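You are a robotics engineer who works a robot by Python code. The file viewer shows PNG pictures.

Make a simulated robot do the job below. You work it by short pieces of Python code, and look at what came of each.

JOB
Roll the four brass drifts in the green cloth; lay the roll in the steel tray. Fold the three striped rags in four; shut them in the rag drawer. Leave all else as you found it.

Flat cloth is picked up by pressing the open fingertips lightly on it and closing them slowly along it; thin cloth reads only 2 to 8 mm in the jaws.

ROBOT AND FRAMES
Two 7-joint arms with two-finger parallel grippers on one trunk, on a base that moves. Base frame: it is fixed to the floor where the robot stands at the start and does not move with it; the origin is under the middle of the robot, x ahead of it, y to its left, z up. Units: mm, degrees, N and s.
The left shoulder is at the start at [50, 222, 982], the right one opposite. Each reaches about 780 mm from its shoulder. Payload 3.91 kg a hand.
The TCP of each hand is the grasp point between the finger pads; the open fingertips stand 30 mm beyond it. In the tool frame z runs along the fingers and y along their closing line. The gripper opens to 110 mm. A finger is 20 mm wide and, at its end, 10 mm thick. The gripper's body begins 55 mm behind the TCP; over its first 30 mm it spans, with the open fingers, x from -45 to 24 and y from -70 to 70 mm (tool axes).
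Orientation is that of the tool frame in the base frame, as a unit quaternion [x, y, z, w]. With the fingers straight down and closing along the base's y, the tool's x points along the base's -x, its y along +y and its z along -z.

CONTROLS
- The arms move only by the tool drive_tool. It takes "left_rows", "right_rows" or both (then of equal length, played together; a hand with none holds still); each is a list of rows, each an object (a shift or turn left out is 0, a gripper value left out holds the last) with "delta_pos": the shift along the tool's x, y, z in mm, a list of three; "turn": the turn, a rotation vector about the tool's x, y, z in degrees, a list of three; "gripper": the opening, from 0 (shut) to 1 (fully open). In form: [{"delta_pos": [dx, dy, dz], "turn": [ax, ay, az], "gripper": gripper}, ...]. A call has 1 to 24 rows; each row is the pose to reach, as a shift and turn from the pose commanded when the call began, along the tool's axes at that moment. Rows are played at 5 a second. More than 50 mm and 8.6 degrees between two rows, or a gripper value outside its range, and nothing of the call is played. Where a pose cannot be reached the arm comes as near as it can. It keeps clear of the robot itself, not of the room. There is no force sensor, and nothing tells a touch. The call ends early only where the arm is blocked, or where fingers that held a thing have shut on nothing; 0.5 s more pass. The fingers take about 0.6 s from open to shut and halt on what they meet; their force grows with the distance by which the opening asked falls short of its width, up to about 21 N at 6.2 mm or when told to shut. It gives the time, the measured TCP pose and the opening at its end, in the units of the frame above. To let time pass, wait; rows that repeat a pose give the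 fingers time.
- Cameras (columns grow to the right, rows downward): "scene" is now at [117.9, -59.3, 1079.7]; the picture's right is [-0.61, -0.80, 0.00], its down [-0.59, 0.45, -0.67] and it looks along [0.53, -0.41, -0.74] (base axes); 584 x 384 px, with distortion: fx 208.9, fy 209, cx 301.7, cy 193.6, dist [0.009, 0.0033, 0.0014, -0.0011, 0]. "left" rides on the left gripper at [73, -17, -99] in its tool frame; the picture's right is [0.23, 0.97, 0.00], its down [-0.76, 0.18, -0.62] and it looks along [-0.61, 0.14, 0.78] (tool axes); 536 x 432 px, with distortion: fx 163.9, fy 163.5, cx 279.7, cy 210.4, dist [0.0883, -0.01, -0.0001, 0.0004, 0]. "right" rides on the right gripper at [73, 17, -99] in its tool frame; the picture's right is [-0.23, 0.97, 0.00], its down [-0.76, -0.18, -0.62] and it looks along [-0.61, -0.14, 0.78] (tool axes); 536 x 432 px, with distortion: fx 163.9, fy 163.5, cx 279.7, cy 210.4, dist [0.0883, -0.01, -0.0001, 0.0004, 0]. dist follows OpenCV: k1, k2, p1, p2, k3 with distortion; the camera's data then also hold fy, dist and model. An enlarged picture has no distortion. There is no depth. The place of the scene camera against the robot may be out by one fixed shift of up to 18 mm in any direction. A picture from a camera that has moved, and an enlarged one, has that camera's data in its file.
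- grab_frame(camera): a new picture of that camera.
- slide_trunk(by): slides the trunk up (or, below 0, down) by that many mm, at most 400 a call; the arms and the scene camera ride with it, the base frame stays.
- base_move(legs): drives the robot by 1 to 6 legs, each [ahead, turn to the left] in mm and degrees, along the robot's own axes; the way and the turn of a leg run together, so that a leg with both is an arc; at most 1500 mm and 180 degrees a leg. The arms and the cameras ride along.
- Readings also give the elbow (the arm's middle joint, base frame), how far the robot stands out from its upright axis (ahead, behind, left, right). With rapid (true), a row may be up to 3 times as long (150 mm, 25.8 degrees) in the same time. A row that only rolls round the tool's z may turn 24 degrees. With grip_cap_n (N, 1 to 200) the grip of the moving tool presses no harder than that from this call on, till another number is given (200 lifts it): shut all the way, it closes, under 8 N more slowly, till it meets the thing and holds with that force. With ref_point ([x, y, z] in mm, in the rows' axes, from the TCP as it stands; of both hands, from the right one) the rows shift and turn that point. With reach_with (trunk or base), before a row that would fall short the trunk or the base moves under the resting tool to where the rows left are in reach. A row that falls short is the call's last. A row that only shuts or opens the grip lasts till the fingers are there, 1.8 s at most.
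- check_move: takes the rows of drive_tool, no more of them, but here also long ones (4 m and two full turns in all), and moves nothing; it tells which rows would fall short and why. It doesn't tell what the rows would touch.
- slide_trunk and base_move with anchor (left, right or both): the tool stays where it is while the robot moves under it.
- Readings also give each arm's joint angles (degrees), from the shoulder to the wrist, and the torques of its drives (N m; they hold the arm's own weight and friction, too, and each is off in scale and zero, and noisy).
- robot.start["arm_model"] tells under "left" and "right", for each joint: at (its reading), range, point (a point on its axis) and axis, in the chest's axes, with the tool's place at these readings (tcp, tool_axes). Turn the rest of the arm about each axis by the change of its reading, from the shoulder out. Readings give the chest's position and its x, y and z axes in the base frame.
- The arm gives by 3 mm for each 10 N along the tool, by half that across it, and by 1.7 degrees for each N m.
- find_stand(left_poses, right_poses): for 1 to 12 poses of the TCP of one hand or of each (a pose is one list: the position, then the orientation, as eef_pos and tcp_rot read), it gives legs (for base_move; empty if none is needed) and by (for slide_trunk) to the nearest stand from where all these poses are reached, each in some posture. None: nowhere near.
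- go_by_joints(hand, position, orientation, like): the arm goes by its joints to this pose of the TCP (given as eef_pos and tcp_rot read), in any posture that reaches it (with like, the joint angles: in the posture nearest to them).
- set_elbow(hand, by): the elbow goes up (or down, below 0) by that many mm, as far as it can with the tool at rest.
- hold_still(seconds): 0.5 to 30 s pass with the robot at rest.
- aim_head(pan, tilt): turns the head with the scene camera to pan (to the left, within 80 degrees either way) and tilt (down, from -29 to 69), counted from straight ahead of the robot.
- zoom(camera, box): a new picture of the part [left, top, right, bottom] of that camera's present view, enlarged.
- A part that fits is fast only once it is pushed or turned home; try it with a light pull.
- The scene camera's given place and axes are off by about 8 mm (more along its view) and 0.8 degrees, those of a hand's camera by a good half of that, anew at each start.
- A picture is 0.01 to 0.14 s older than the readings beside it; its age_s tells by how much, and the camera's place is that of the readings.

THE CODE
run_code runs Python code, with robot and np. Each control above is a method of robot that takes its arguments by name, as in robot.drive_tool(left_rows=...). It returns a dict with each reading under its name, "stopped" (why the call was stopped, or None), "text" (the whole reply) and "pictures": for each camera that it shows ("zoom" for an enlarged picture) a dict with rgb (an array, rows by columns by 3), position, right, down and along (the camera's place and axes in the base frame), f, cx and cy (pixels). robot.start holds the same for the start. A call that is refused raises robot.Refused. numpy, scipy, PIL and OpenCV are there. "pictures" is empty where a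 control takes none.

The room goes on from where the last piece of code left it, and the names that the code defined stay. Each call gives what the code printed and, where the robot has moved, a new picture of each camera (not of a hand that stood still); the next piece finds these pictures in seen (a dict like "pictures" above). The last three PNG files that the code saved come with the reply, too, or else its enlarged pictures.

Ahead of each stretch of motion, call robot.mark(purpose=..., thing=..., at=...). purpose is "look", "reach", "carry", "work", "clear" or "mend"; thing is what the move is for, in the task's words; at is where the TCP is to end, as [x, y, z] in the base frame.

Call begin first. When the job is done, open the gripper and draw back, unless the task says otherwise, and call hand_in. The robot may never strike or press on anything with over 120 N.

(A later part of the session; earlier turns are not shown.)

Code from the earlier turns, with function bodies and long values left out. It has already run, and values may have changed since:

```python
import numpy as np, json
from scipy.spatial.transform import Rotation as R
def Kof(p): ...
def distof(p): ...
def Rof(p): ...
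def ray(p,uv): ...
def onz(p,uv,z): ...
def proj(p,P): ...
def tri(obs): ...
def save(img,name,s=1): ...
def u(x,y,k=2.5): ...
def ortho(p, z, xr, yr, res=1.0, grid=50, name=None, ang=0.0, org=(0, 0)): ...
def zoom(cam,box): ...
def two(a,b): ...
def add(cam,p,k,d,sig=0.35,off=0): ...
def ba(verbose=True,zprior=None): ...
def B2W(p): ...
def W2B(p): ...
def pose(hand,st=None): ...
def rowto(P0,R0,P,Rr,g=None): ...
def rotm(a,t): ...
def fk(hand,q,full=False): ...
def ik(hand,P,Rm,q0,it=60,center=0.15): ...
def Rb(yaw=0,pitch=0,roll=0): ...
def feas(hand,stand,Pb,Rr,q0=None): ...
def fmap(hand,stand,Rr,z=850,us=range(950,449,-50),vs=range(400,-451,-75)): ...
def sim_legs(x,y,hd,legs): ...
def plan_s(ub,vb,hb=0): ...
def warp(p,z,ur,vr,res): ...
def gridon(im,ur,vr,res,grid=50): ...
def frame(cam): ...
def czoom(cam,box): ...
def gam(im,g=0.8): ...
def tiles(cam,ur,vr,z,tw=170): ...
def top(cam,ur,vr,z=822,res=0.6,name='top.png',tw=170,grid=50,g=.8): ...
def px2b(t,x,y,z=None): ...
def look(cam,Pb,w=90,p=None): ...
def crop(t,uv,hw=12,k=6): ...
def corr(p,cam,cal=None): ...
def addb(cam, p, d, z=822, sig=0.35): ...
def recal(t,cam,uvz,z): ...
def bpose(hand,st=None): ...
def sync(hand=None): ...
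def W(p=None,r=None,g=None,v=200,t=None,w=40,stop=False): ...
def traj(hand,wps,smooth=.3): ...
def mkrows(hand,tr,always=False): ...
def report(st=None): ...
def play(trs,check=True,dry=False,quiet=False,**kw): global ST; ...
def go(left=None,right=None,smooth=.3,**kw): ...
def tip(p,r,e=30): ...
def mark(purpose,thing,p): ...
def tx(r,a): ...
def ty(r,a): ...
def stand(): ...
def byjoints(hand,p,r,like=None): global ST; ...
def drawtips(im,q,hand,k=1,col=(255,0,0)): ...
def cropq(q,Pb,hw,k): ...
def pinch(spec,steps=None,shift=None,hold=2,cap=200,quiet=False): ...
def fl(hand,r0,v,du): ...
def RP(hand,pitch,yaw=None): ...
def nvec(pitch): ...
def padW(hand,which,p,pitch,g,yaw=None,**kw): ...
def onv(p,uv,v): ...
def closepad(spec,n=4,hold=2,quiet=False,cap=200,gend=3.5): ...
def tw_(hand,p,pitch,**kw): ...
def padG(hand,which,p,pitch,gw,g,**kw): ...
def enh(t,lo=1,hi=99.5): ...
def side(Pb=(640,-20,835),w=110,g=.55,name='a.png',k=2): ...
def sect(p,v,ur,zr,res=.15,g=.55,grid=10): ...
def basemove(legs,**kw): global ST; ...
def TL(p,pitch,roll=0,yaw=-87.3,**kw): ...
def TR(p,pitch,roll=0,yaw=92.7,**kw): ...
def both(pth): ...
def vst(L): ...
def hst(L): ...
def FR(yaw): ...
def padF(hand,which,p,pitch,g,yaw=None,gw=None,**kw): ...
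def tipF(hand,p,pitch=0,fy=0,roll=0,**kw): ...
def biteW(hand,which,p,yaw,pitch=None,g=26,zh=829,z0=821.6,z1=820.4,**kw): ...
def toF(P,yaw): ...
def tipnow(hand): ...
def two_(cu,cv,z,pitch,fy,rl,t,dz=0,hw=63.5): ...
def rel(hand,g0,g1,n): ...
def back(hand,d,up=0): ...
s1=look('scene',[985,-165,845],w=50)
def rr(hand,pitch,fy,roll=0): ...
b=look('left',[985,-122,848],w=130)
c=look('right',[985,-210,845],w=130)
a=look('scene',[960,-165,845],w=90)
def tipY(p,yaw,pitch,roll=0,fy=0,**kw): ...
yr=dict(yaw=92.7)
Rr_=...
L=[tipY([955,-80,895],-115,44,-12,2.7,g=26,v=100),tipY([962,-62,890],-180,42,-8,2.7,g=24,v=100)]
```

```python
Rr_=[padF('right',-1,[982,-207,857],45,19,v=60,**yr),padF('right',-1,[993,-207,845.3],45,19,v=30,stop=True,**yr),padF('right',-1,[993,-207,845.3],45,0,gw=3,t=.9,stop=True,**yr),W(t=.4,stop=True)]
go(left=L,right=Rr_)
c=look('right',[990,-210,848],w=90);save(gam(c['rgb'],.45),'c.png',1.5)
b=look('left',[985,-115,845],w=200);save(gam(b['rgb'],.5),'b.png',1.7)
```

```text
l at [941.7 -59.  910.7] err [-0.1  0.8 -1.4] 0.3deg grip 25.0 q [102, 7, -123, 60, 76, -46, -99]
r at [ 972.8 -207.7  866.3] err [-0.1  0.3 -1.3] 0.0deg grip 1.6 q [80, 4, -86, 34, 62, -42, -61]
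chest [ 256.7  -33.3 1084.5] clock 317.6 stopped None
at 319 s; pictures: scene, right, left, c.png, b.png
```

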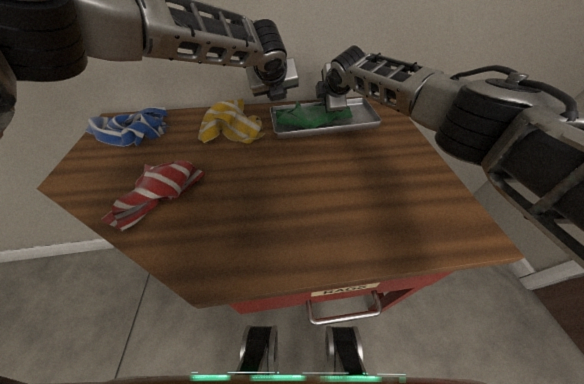

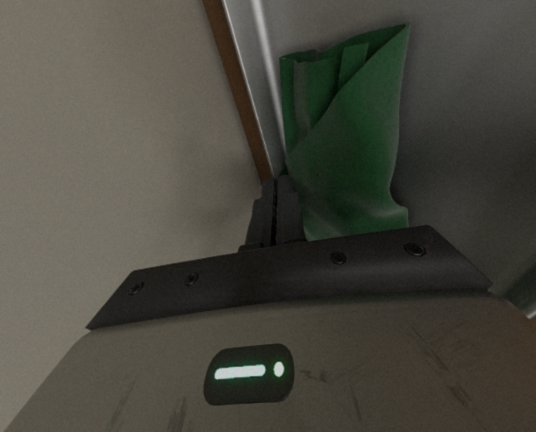

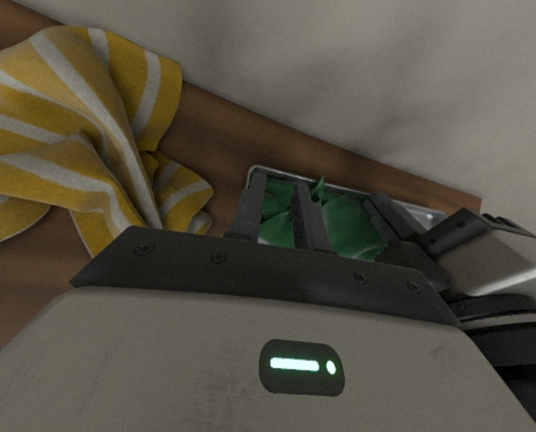

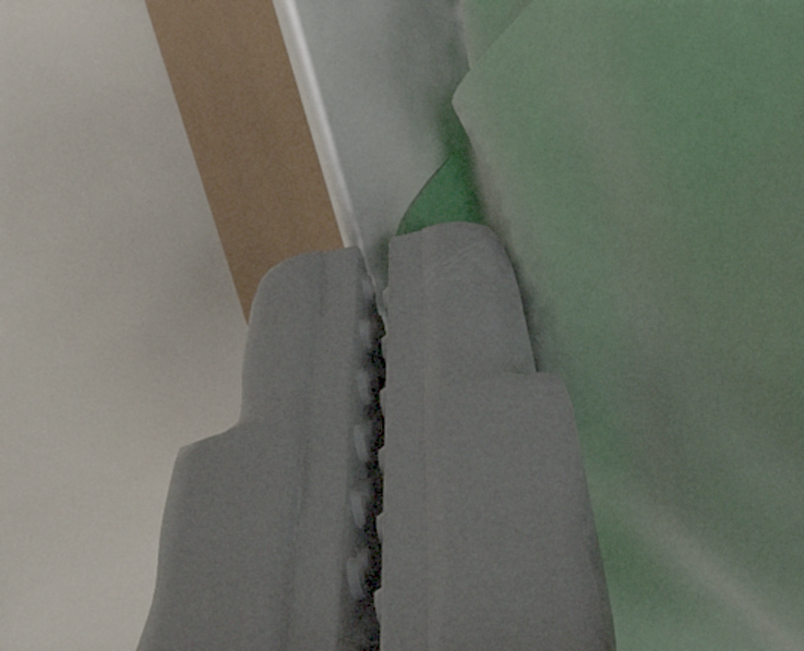

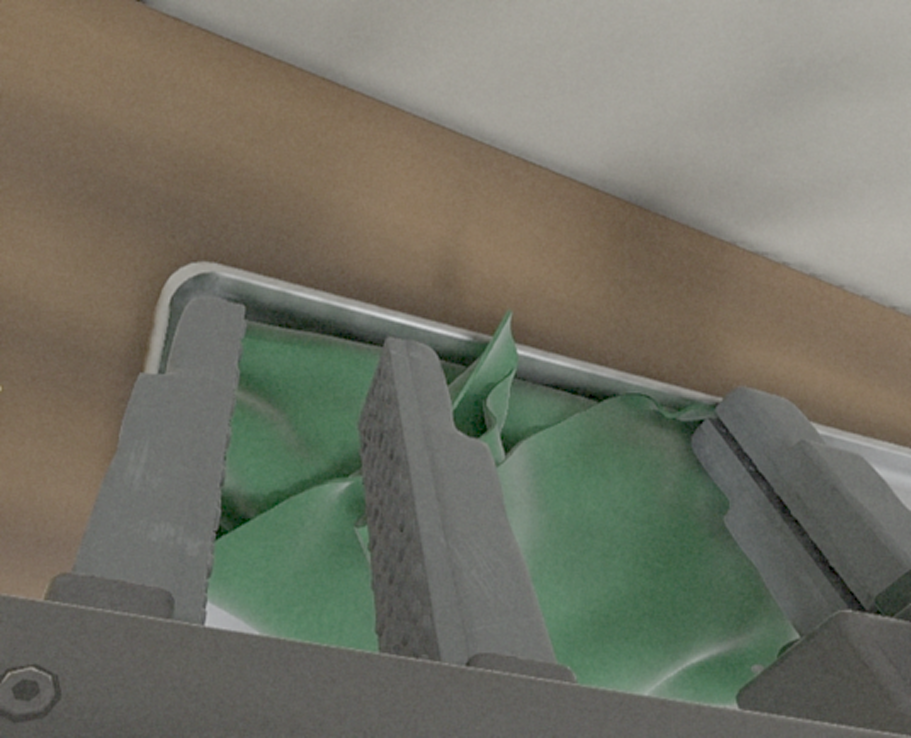

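```python
mark('mend','the roll',[955,-266,890])
go(right=[tipF('right',[990,-212,860],45,2.7,v=50),tipF('right',[980,-240,872],43,2.7,v=80),tipF('right',[978,-268,866],40,2.7,v=80)],
   left=[W(t=.6),tipY([976,-114,868],-180,45,-8,2.7,g=24,v=90)])
b=look('left',[985,-120,848],w=130);save(gam(b['rgb'],.5),'b.png',1.7)
c=look('right',[975,-235,848],w=200);save(gam(c['rgb'],.45),'c.png',1.5)
a=look('scene',[960,-165,845],w=90);save(gam(a['rgb'],.7),'a.png',1.5)
```

```text
l at [ 955.2 -111.8  887.6] err [ 0.6  0.2 -1.4] 0.2deg grip 25.0 q [95, -4, -122, 42, 75, -46, -101]
r at [ 958.7 -268.8  887.7] err [-0.1  0.1 -1.3] 0.2deg grip 1.2 q [82, 12, -83, 39, 68, -50, -69]
chest [ 256.8  -33.3 1084.5] clock 321.3 stopped None
at 323 s; pictures: scene, right, left, b.png, c.png, a.png
```

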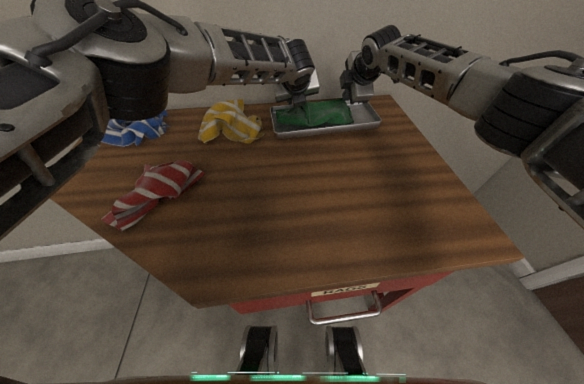

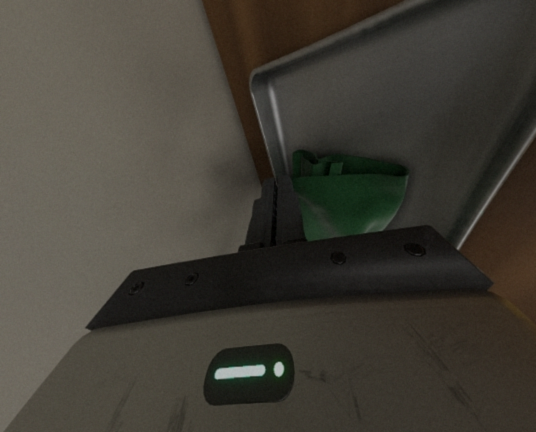

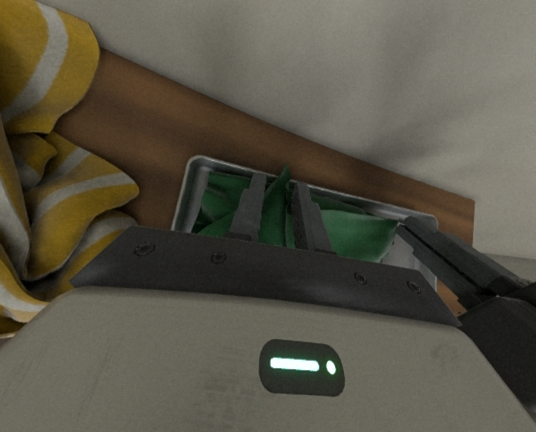

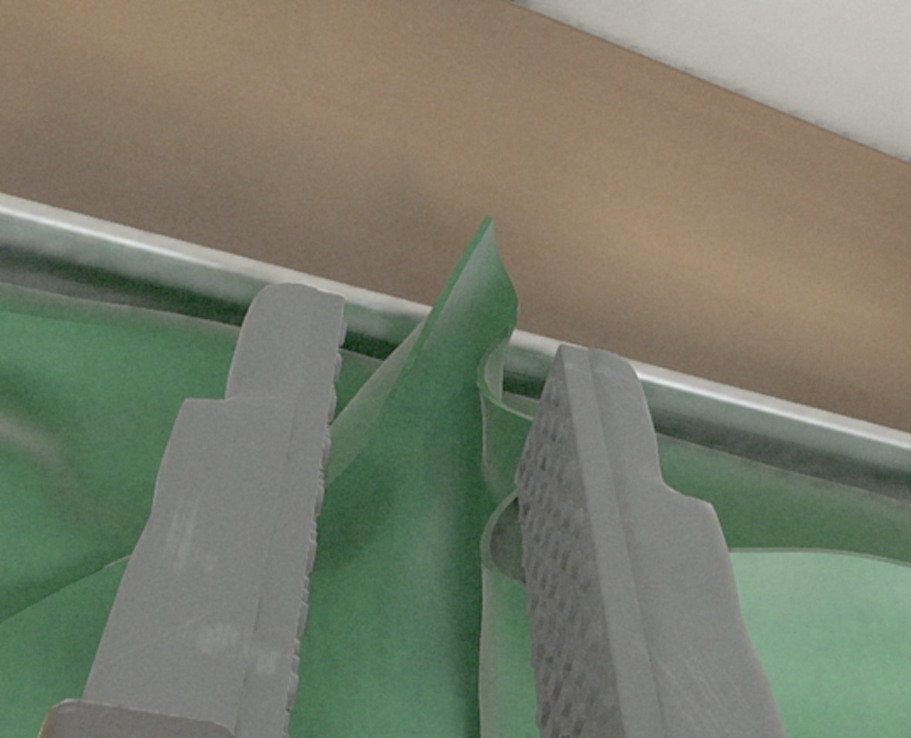

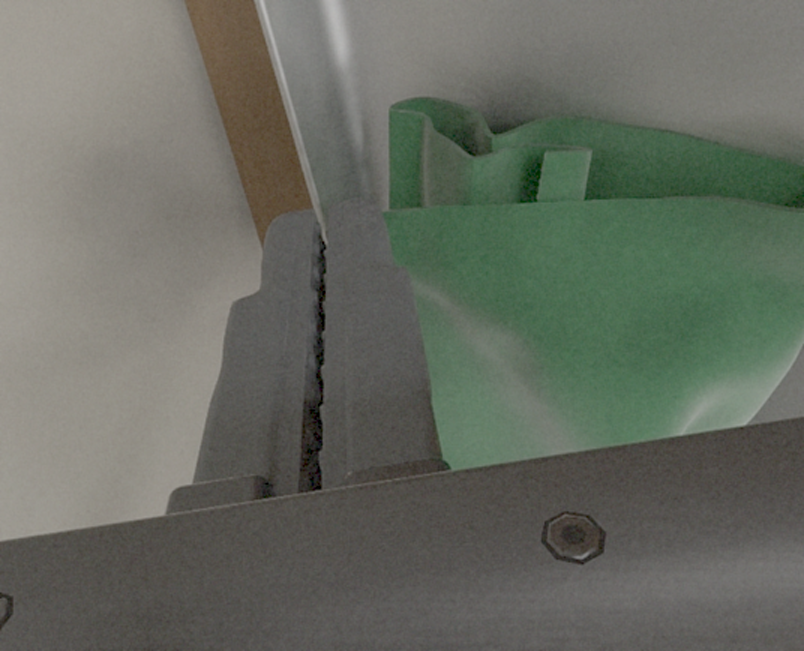

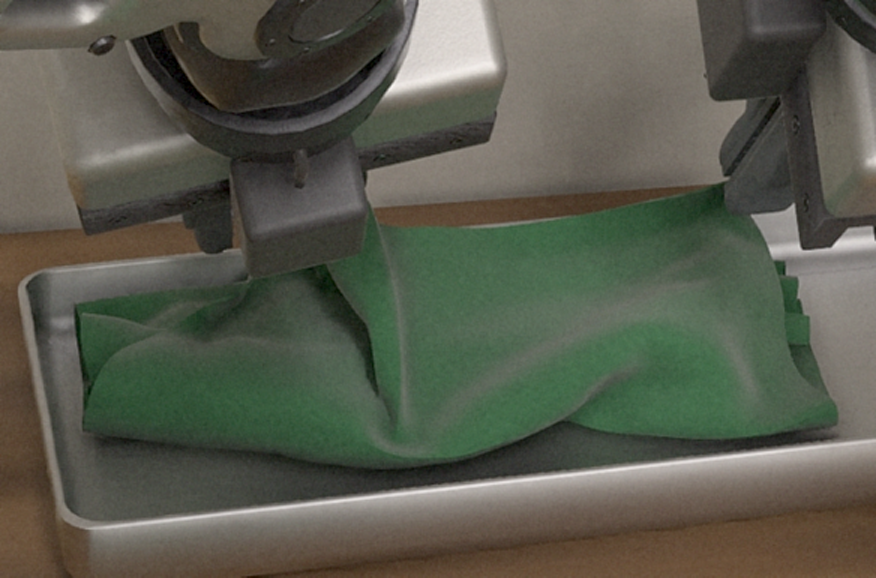

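```python
for nm,(x,y) in dict(tip=(488,218),le=(420,330),le2=(335,430),re=(515,310),re2=(480,375),pleat=(483,545)).items():
    print(nm,[np.round(W2B(onz(b,[[x/1.7,y/1.7]],z)[0])[:2],1).tolist() for z in (840,845,851,857,863)])
def padV(hand,side,p,pitch,g,yaw=-180,roll=0,fy=0,gw=None,**kw):
    """closing along v: the left (+1) or right (-1) pad's tip centre at p"""
    Z=R.from_euler('z',fy,degrees=True);r=Z*Rb(yaw,pitch,roll);n=r.apply([0,1,0]);n=n*np.sign(n@Z.apply([0,1,0]))
    return W(tip(np.array(p,float)-side*(g if gw is None else gw)/2*n,r),r,g,**kw)
Lw=[padV('left',-1,[983,-122,860],46,22,roll=-8,fy=2.7,v=50),padV('left',-1,[990,-125,851.5],46,22,roll=-8,fy=2.7,v=30,stop=True),padV('left',-1,[990,-125,851.5],46,0,gw=3,roll=-8,fy=2.7,t=.9,stop=True),W(t=.4,stop=True)]
go(left=Lw,dry=True)
```

```text
tip [[1011.2, -122.1], [1008.8, -120.8], [1006.1, -119.3], [1003.3, -117.7], [1000.5, -116.2]]
le [[991.1, -115.7], [989.4, -114.6], [987.4, -113.3], [985.3, -112.0], [983.3, -110.6]]
le2 [[973.1, -106.8], [971.9, -105.9], [970.5, -105.0], [969.2, -104.0], [967.8, -103.0]]
re [[998.6, -129.4], [996.7, -127.8], [994.4, -126.0], [992.0, -124.2], [989.7, -122.4]]
re2 [[987.2, -126.1], [985.6, -124.7], [983.7, -123.0], [981.8, -121.3], [980.0, -119.6]]
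pleat [[962.4, -132.2], [961.6, -130.6], [960.6, -128.7], [959.6, -126.7], [958.7, -124.8]]
12 rows: every row is in reach
at 325 s; pictures: scene
```

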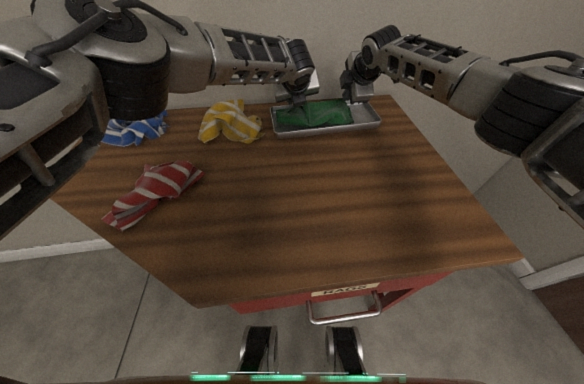

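```python
kw=dict(roll=-10,fy=2.7)
go(left=[tipY([986,-117,861],-180,47,g=24,v=50,**kw),tipY([995,-120,853.5],-180,47,g=24,v=30,stop=True,**kw),tipY([995,-120,853.5],-180,47,g=0,t=.9,stop=True,**kw),W(t=.4,stop=True)])
b=look('left',[990,-120,852],w=110);save(gam(b['rgb'],.5),'b.png',1.5)
```

```text
l at [ 972.8 -116.9  872.4] err [-0.1  0.6 -1.2] 0.2deg grip 2.0 q [89, -8, -121, 30, 74, -41, -106]
r at [ 958.6 -268.7  887.5] err [-0.1  0.2 -1.5] 0.2deg grip 1.2 q [82, 12, -83, 39, 68, -50, -69]
chest [ 256.8  -33.3 1084.5] clock 328.7 stopped None
at 329 s; pictures: scene, left, b.png
```

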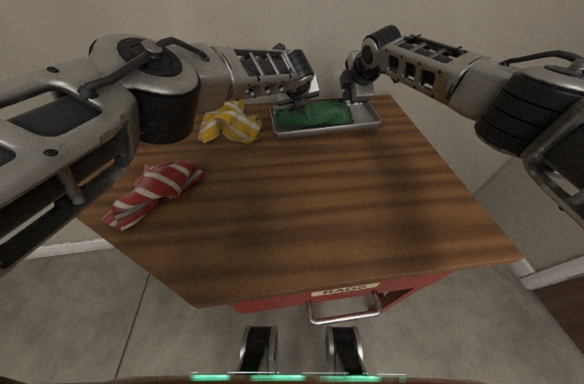

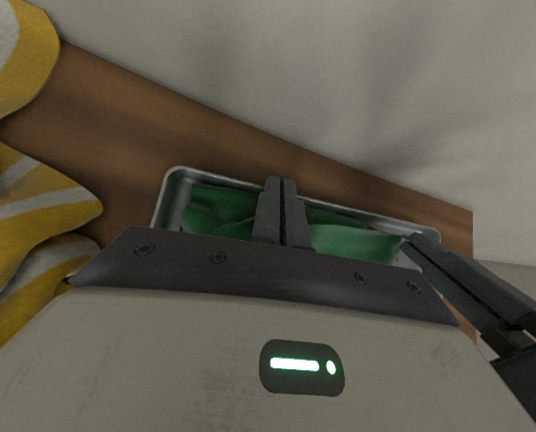

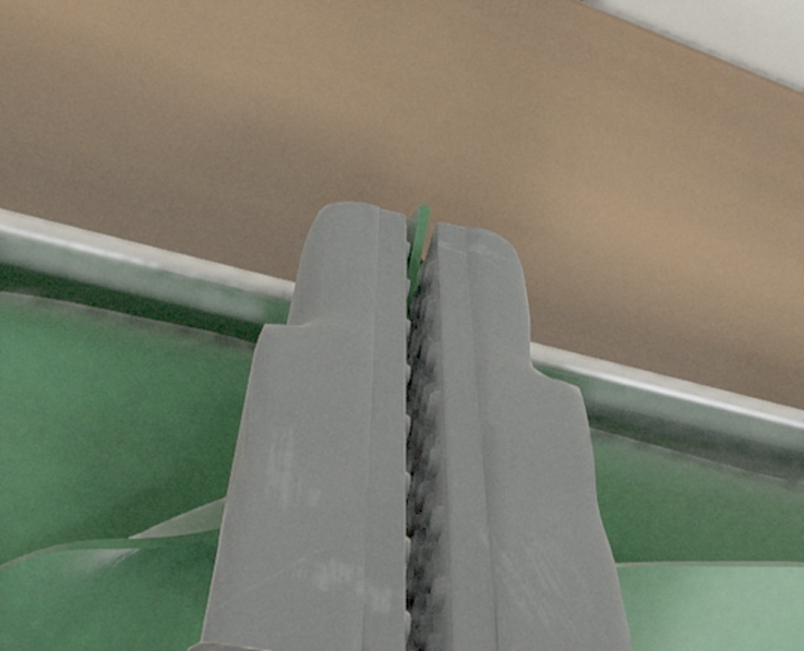

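```python
report()
mark('mend','the roll',[950,-58,897])
go(left=[tipY([990,-112,866],-180,46,roll=-10,fy=2.7,v=50),tipY([978,-85,878],-180,43,roll=-8,fy=2.7,v=80),tipY([970,-58,876],-180,40,roll=-6,fy=2.7,v=80)],
   right=[W(t=.4),tipF('right',[976,-268,876],40,2.7,t=.8)])
a=look('scene',[950,-165,845],w=110);save(gam(a['rgb'],.7),'a.png',1.6)
b=look('left',[970,-110,845],w=230);save(gam(b['rgb'],.5),'b.png',1.6)
c=look('right',[950,-250,840],w=200);save(gam(c['rgb'],.45),'c.png',1.6)
```

```text
l at [ 972.8 -116.9  872.4] err [-0.1  0.6 -1.2] 0.2deg grip 2.0 q [89, -8, -121, 30, 74, -41, -106]
r at [ 958.6 -268.7  887.5] err [-0.1  0.2 -1.5] 0.2deg grip 1.2 q [82, 12, -83, 39, 68, -50, -69]
chest [ 256.8  -33.3 1084.5] clock 328.7 stopped None
l at [950.9 -56.5 897.3] err [ 0.3 -0.  -1.6] 0.2deg grip 2.0 q [99, 6, -122, 53, 79, -48, -107]
r at [ 956.6 -268.3  897.1] err [-0.1  0.6 -1.9] 0.2deg grip 1.2 q [83, 13, -83, 41, 68, -51, -68]
chest [ 256.8  -33.2 1083.4] clock 331.5 stopped None
at 334 s; pictures: scene, right, left, a.png, b.png, c.png
```

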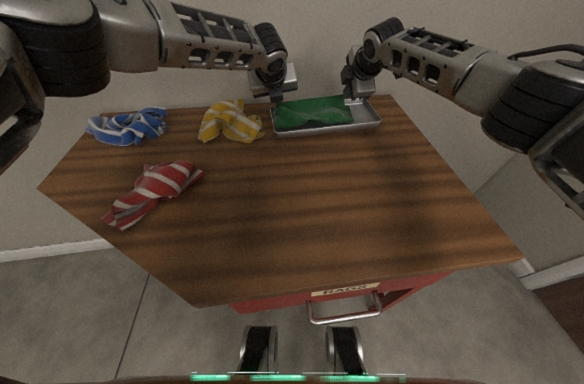

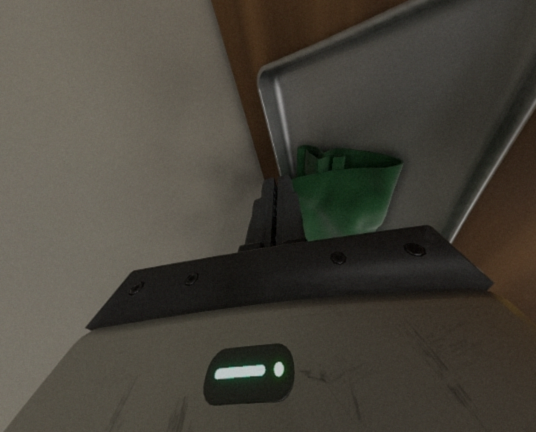

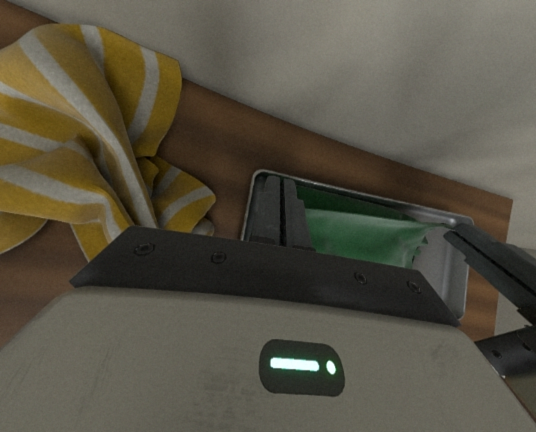

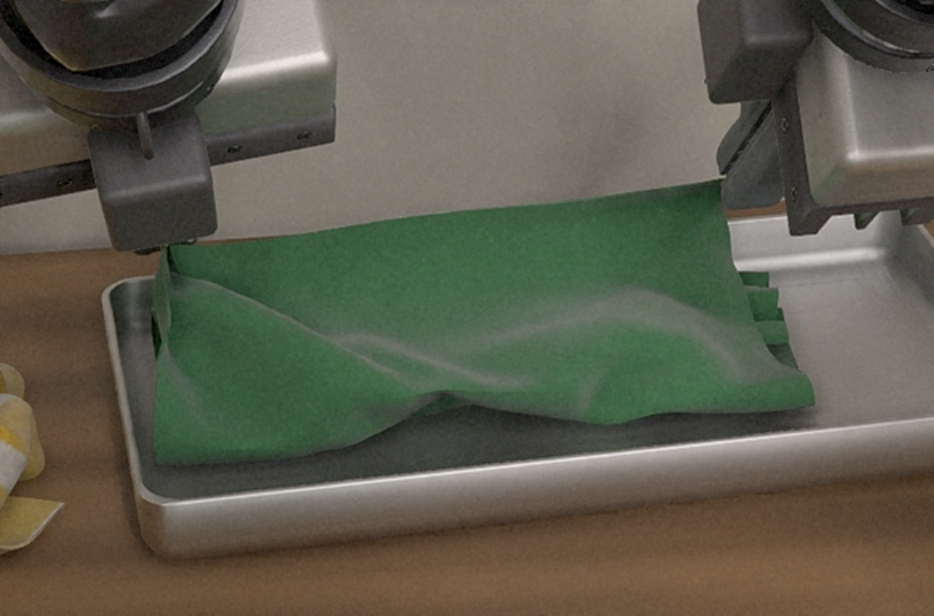

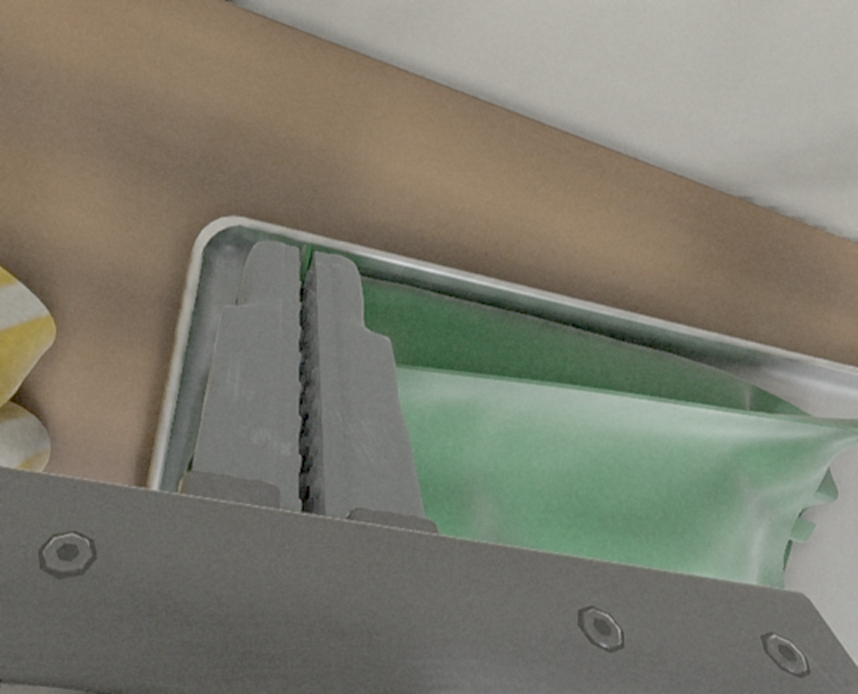

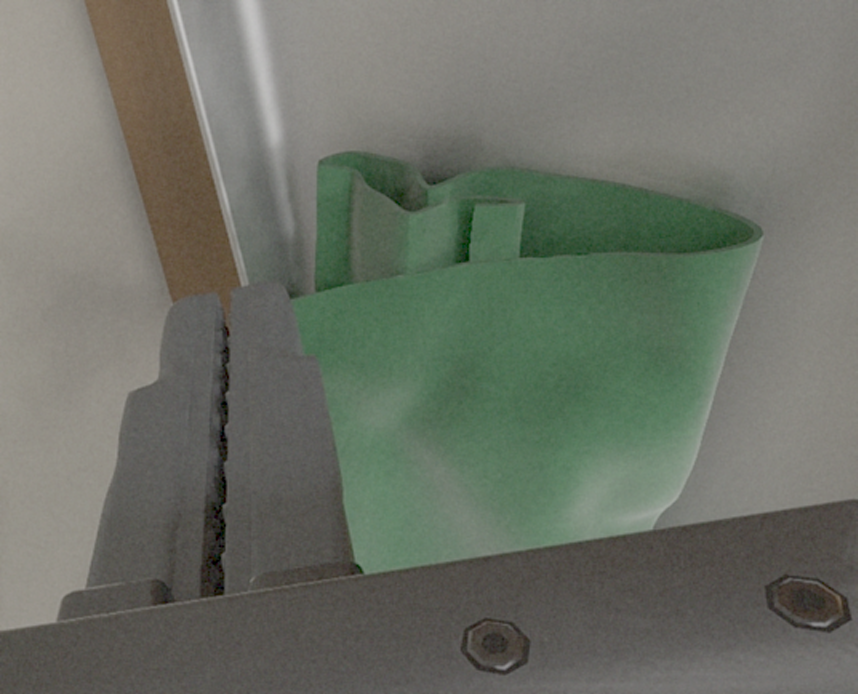

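```python
for nm,(x,y) in dict(far=(320,165),flap=(524,205),near=(762,235)).items():
    print(nm,[np.round(W2B(onz(c,[[x/1.6,y/1.6]],z)[0])[:2],1).tolist() for z in (824,830,836)])
mark('mend','the roll',[908,-67,860])
def LY(p,pitch=40,roll=0,**kw): return tipY(p,-180,pitch,roll=roll,fy=2.7,**kw)
def RY(p,pitch=40,**kw): return tipF('right',p,pitch,2.7,**kw)
go(left=[LY([966,-63,855],t=.5),LY([964,-65,837],t=.6,stop=True),LY([926,-67,837],t=1.4,stop=True)],
   right=[RY([970,-266,853],t=.5),RY([967,-265,835],t=.6,stop=True),RY([930,-267,835],t=1.4,stop=True)])
a=look('scene',[930,-165,840],w=110);save(gam(a['rgb'],.7),'a.png',1.6)
b=look('left',[950,-120,835],w=260);save(gam(b['rgb'],.5),'b.png',1.6)
c=look('right',[930,-260,835],w=220);save(gam(c['rgb'],.45),'c.png',1.6)
```

```text
far [[988.8, -279.6], [984.2, -282.3], [979.6, -285.0]]
flap [[940.2, -275.0], [937.8, -278.0], [935.3, -280.9]]
near [[899.9, -274.2], [899.3, -277.1], [898.6, -280.1]]
l at [906.5 -67.  859.4] err [-0.3  0.9 -0.6] 0.2deg grip 2.0 q [97, 5, -122, 63, 68, -54, -94]
r at [ 910.9 -267.6  856.9] err [ 0.2  0.3 -1.1] 0.2deg grip 1.2 q [79, 24, -88, 63, 59, -50, -52]
chest [ 256.5  -33.1 1086.2] clock 337.5 stopped None
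at 340 s; pictures: scene, right, left, a.png, b.png, c.png
```

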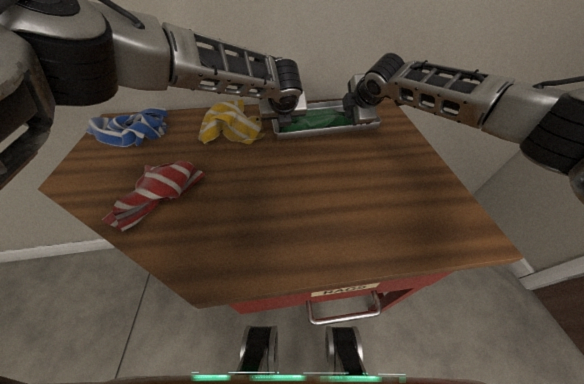

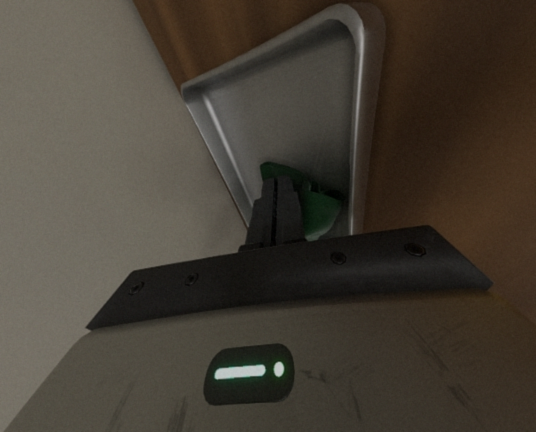

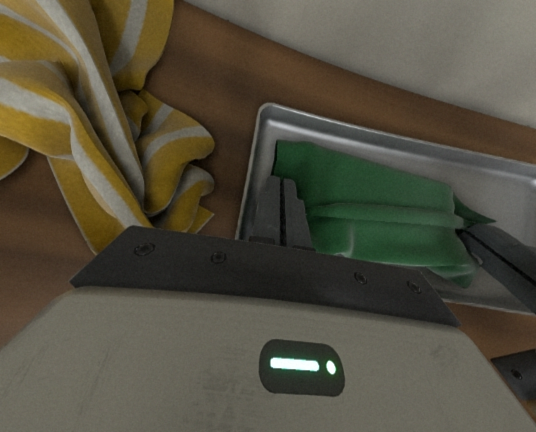

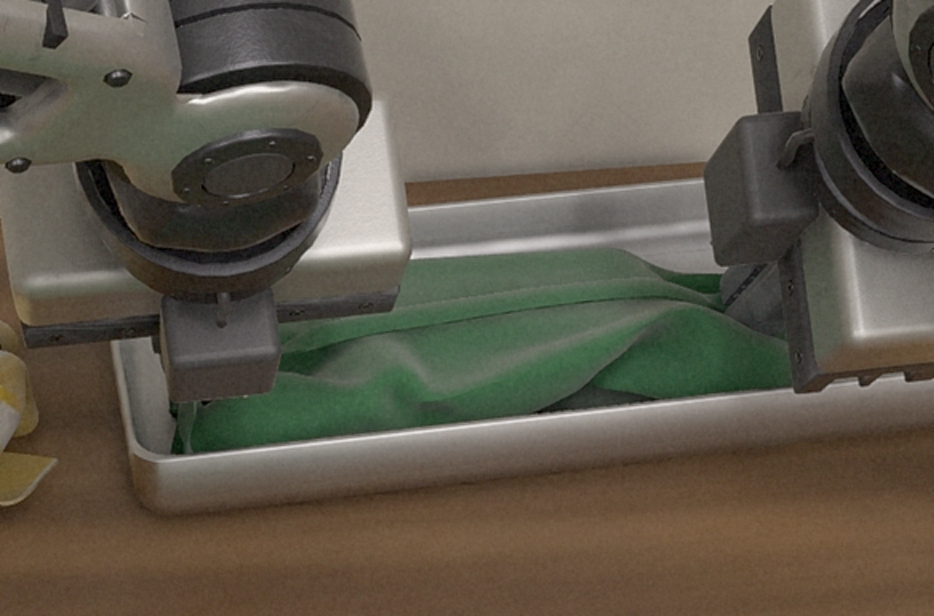

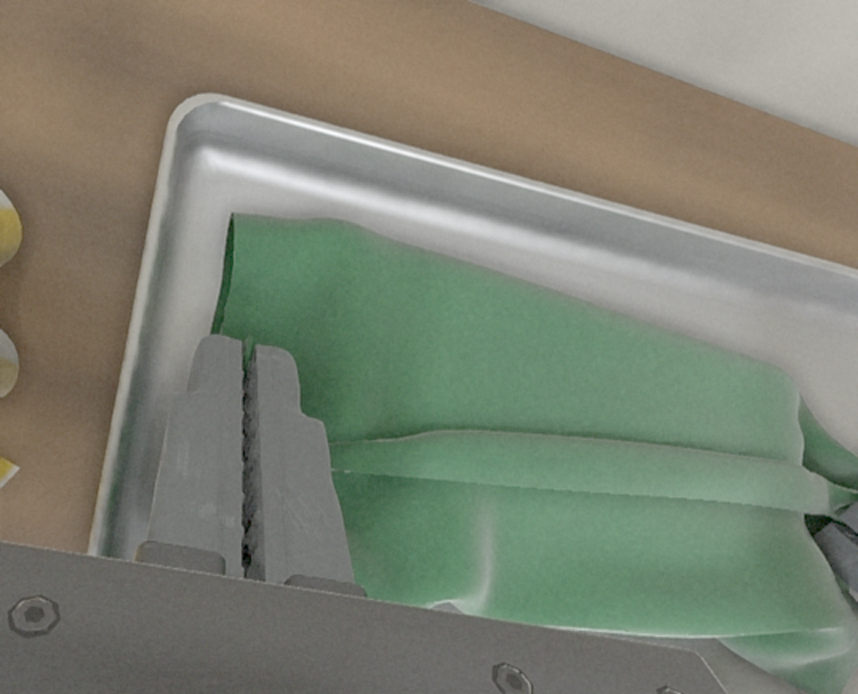

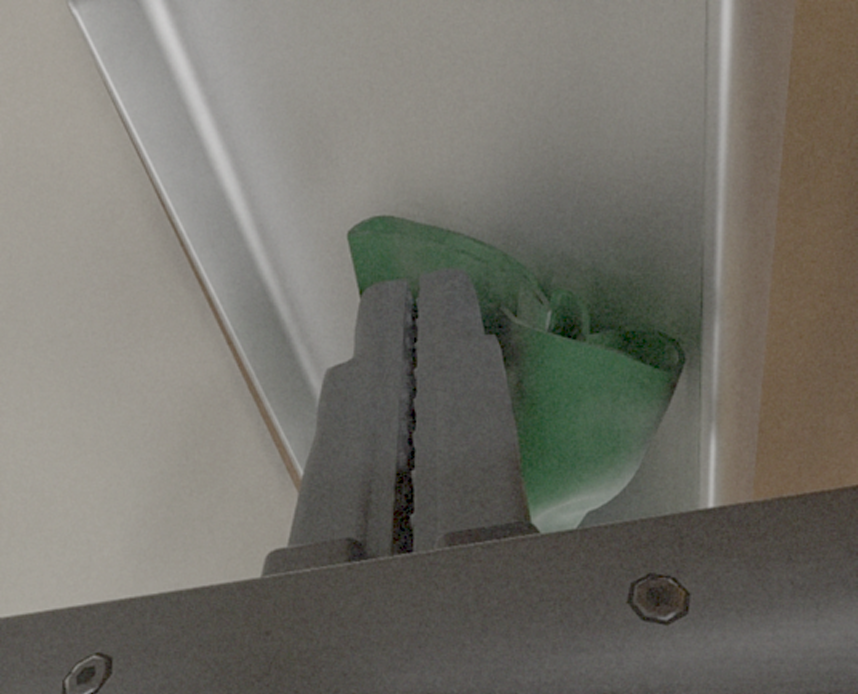

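```python
for nm,(x,y) in dict(cor=(233,213),f1=(345,220),f2=(560,290),f3=(775,365),rim1=(260,105),rim2=(700,222),rimL=(135,330)).items():
    print(nm,[np.round(W2B(onz(b,[[x/1.6,y/1.6]],z)[0])[:2],1).tolist() for z in (824,830,836,845)])
for nm,(x,y) in dict(f=(610,248),f2=(420,257),nr1=(200,458),nr2=(760,395),near=(590,385)).items():
    print('S',nm,[np.round(W2B(onz(a,[[x/1.6,y/1.6]],z)[0])[:2],1).tolist() for z in (824,830,836,845)])
t=top('left',(870,1010),(-290,-30),z=833,res=.3,name='b.png',grid=20,g=.5)
```

```text
cor [[971.2, -54.9], [968.4, -54.8], [965.5, -54.6], [961.3, -54.4]]
f1 [[978.6, -86.3], [975.5, -85.0], [972.4, -83.6], [967.7, -81.6]]
f2 [[977.3, -155.9], [974.2, -151.9], [971.2, -147.8], [966.6, -141.8]]
f3 [[974.3, -234.4], [971.3, -227.3], [968.3, -220.2], [963.9, -209.6]]
rim1 [[1003.3, -55.3], [999.2, -55.1], [995.1, -55.0], [989.0, -54.7]]
rim2 [[1011.7, -198.2], [1007.3, -192.6], [1002.9, -186.9], [996.3, -178.3]]
rimL [[932.4, -36.6], [931.1, -37.1], [929.7, -37.7], [927.7, -38.6]]
S f [[990.5, -231.1], [980.1, -228.0], [969.7, -225.0], [954.1, -220.4]]
S f2 [[994.0, -157.9], [983.5, -156.1], [973.1, -154.2], [957.3, -151.5]]
S nr1 [[878.1, -64.6], [869.6, -64.4], [861.1, -64.1], [848.3, -63.8]]
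S nr2 [[888.0, -261.2], [879.3, -257.6], [870.6, -254.1], [857.6, -248.7]]
S near [[902.1, -203.7], [893.1, -201.1], [884.2, -198.5], [870.8, -194.7]]
at 344 s; pictures: b.png
```

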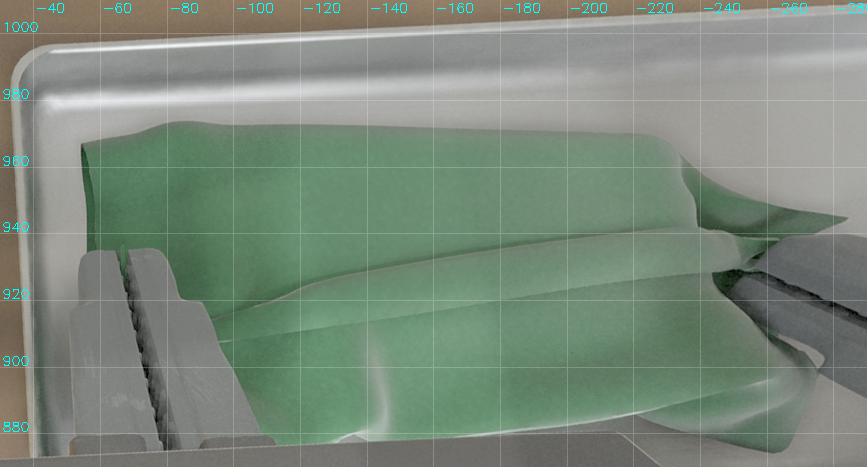

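```python
mark('work','the roll',[980,-62,881])
go(left=[LY([932,-64,862],t=.6),LY([965,-59,884],42,-4,t=.7),LY([1000,-57,884],47,-7,t=.8),LY([1000,-60,859],47,-7,t=.8)],
   right=[RY([932,-268,860],t=.6),RY([962,-268,884],41,t=.7),RY([990,-266,880],45,t=.8),RY([986,-266,846],44,t=.8)])
a=look('scene',[940,-165,840],w=110);save(gam(a['rgb'],.7),'a.png',1.6)
b=look('left',[970,-130,835],w=260);save(gam(b['rgb'],.5),'b.png',1.6)
c=look('right',[950,-255,835],w=220);save(gam(c['rgb'],.45),'c.png',1.6)
```

```text
l at [978.2 -58.4 877.5] err [ 0.3  0.1 -1.8] 0.2deg grip 2.0 q [93, 3, -121, 45, 69, -42, -102]
r at [ 964.7 -267.2  865.6] err [-0.4 -0.2 -2. ] 0.3deg grip 1.2 q [80, 13, -86, 40, 66, -42, -65]
chest [ 256.8  -33.2 1083.8] clock 348.4 stopped None
at 350 s; pictures: scene, right, left, a.png, b.png, c.png
```

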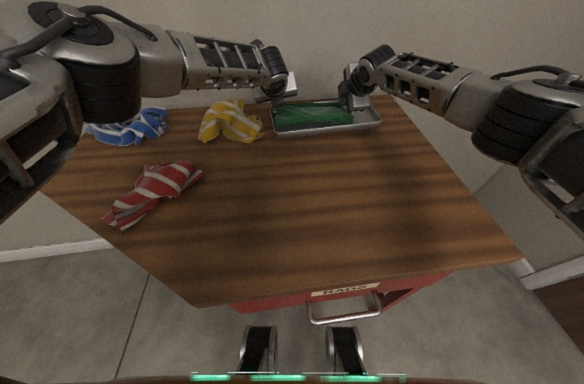

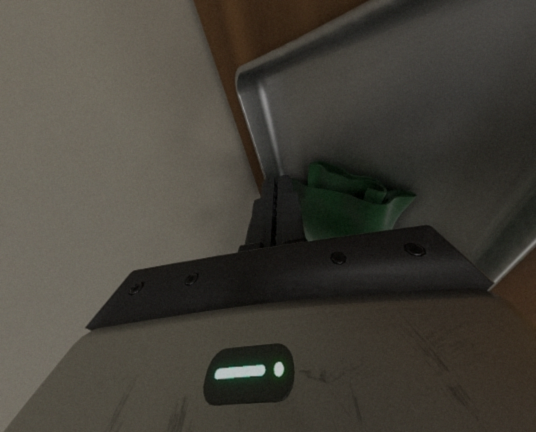

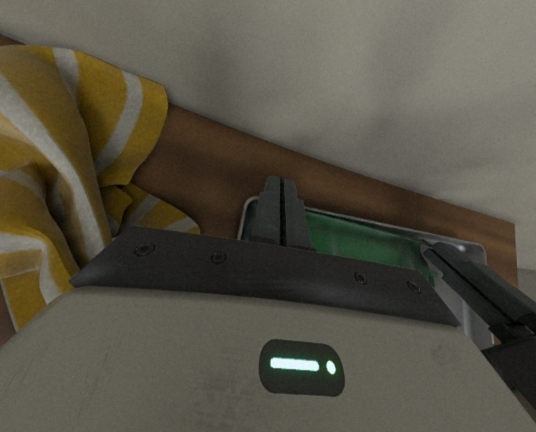

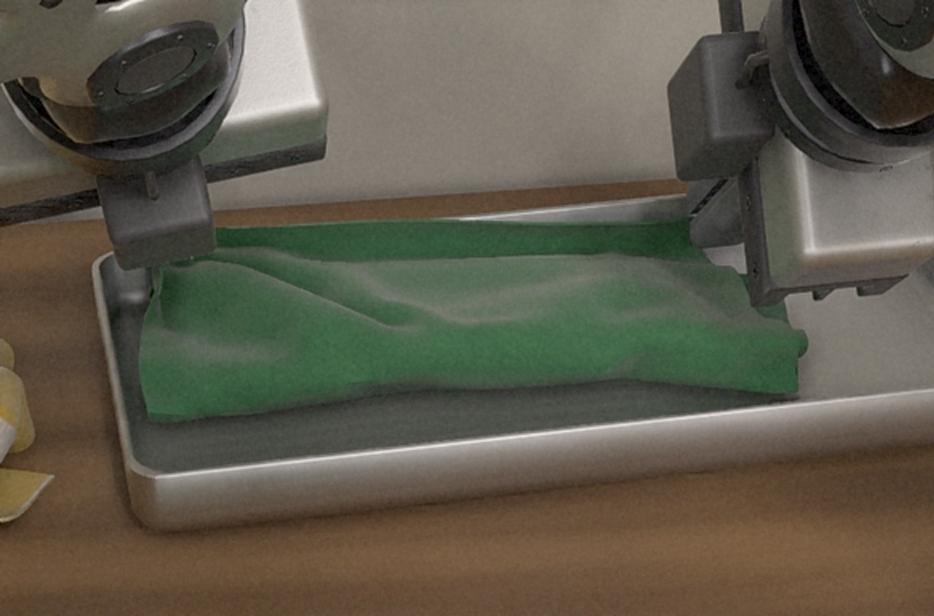

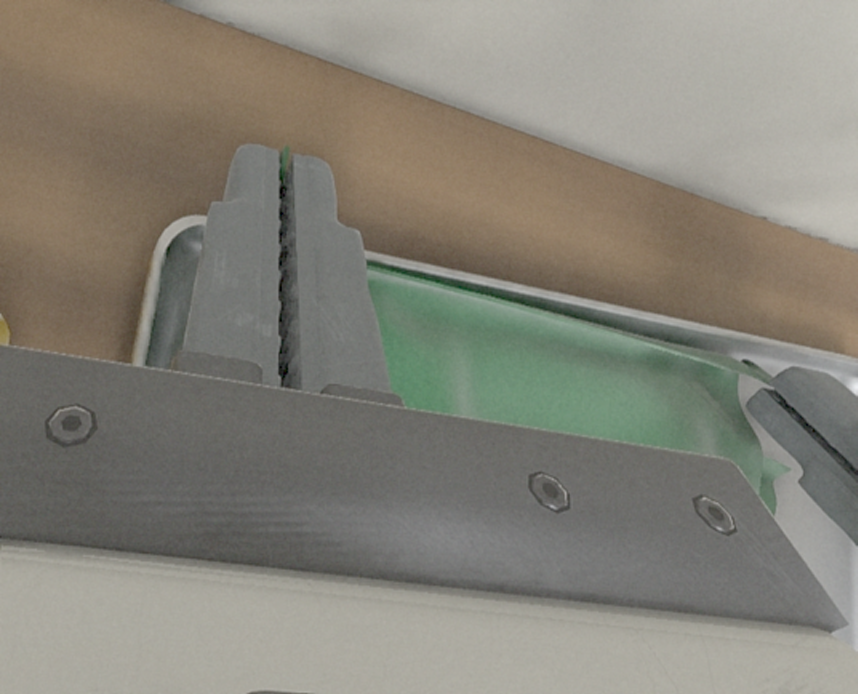

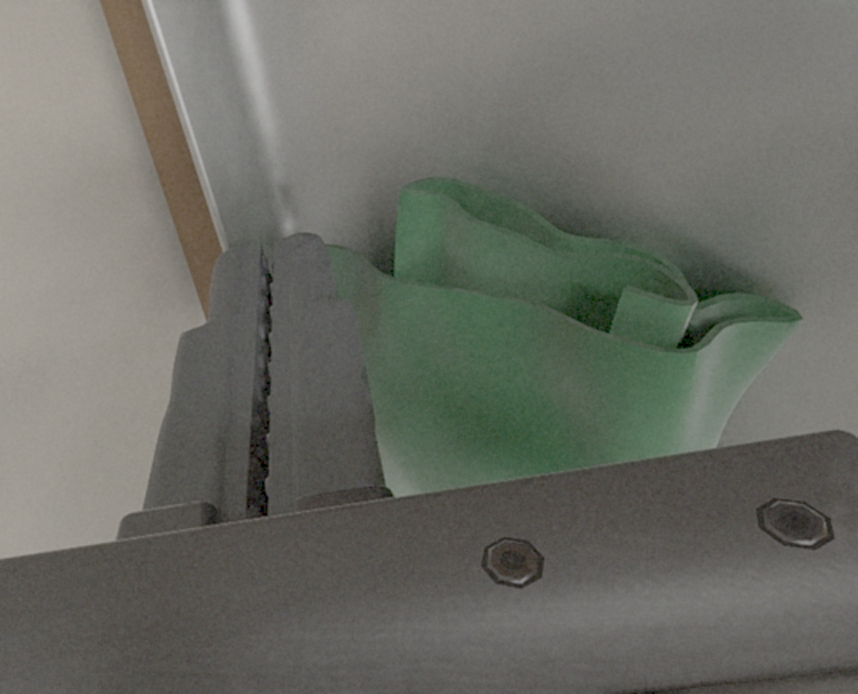

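```python
mark('clear','the roll',[950,-60,905])
go(left=[LY([994,-64,857],47,-7,t=.6,stop=True),LY([994,-64,857],47,-7,g=22,t=.5,stop=True),W(t=.3,stop=True),LY([985,-58,872],46,-7,t=.4),LY([972,-60,890],44,-6,t=.5)],
   right=[RY([981,-263,833],44,t=.8,stop=True),RY([979,-263,838],44,g=15,t=.5,stop=True),RY([970,-268,858],44,t=.5),RY([960,-278,885],42,t=.5)])
a=look('scene',[945,-165,840],w=100);save(gam(a['rgb'],.7),'a.png',1.6)
b=look('left',[970,-130,835],w=240);save(gam(b['rgb'],.5),'b.png',1.6)
c=look('right',[960,-235,835],w=200);save(gam(c['rgb'],.45),'c.png',1.6)
```

```text
l at [951.1 -58.2 910.8] err [ 0.   0.6 -0.7] 0.2deg grip 22.2 q [100, 7, -119, 57, 70, -49, -101]
r at [ 940.1 -278.8  905.7] err [ 0.2  0.2 -1.6] 0.2deg grip 15.2 q [84, 21, -85, 54, 64, -50, -61]
chest [ 256.8  -33.2 1083.8] clock 354.1 stopped None
at 354 s; pictures: scene, right, left, a.png, b.png, c.png
```

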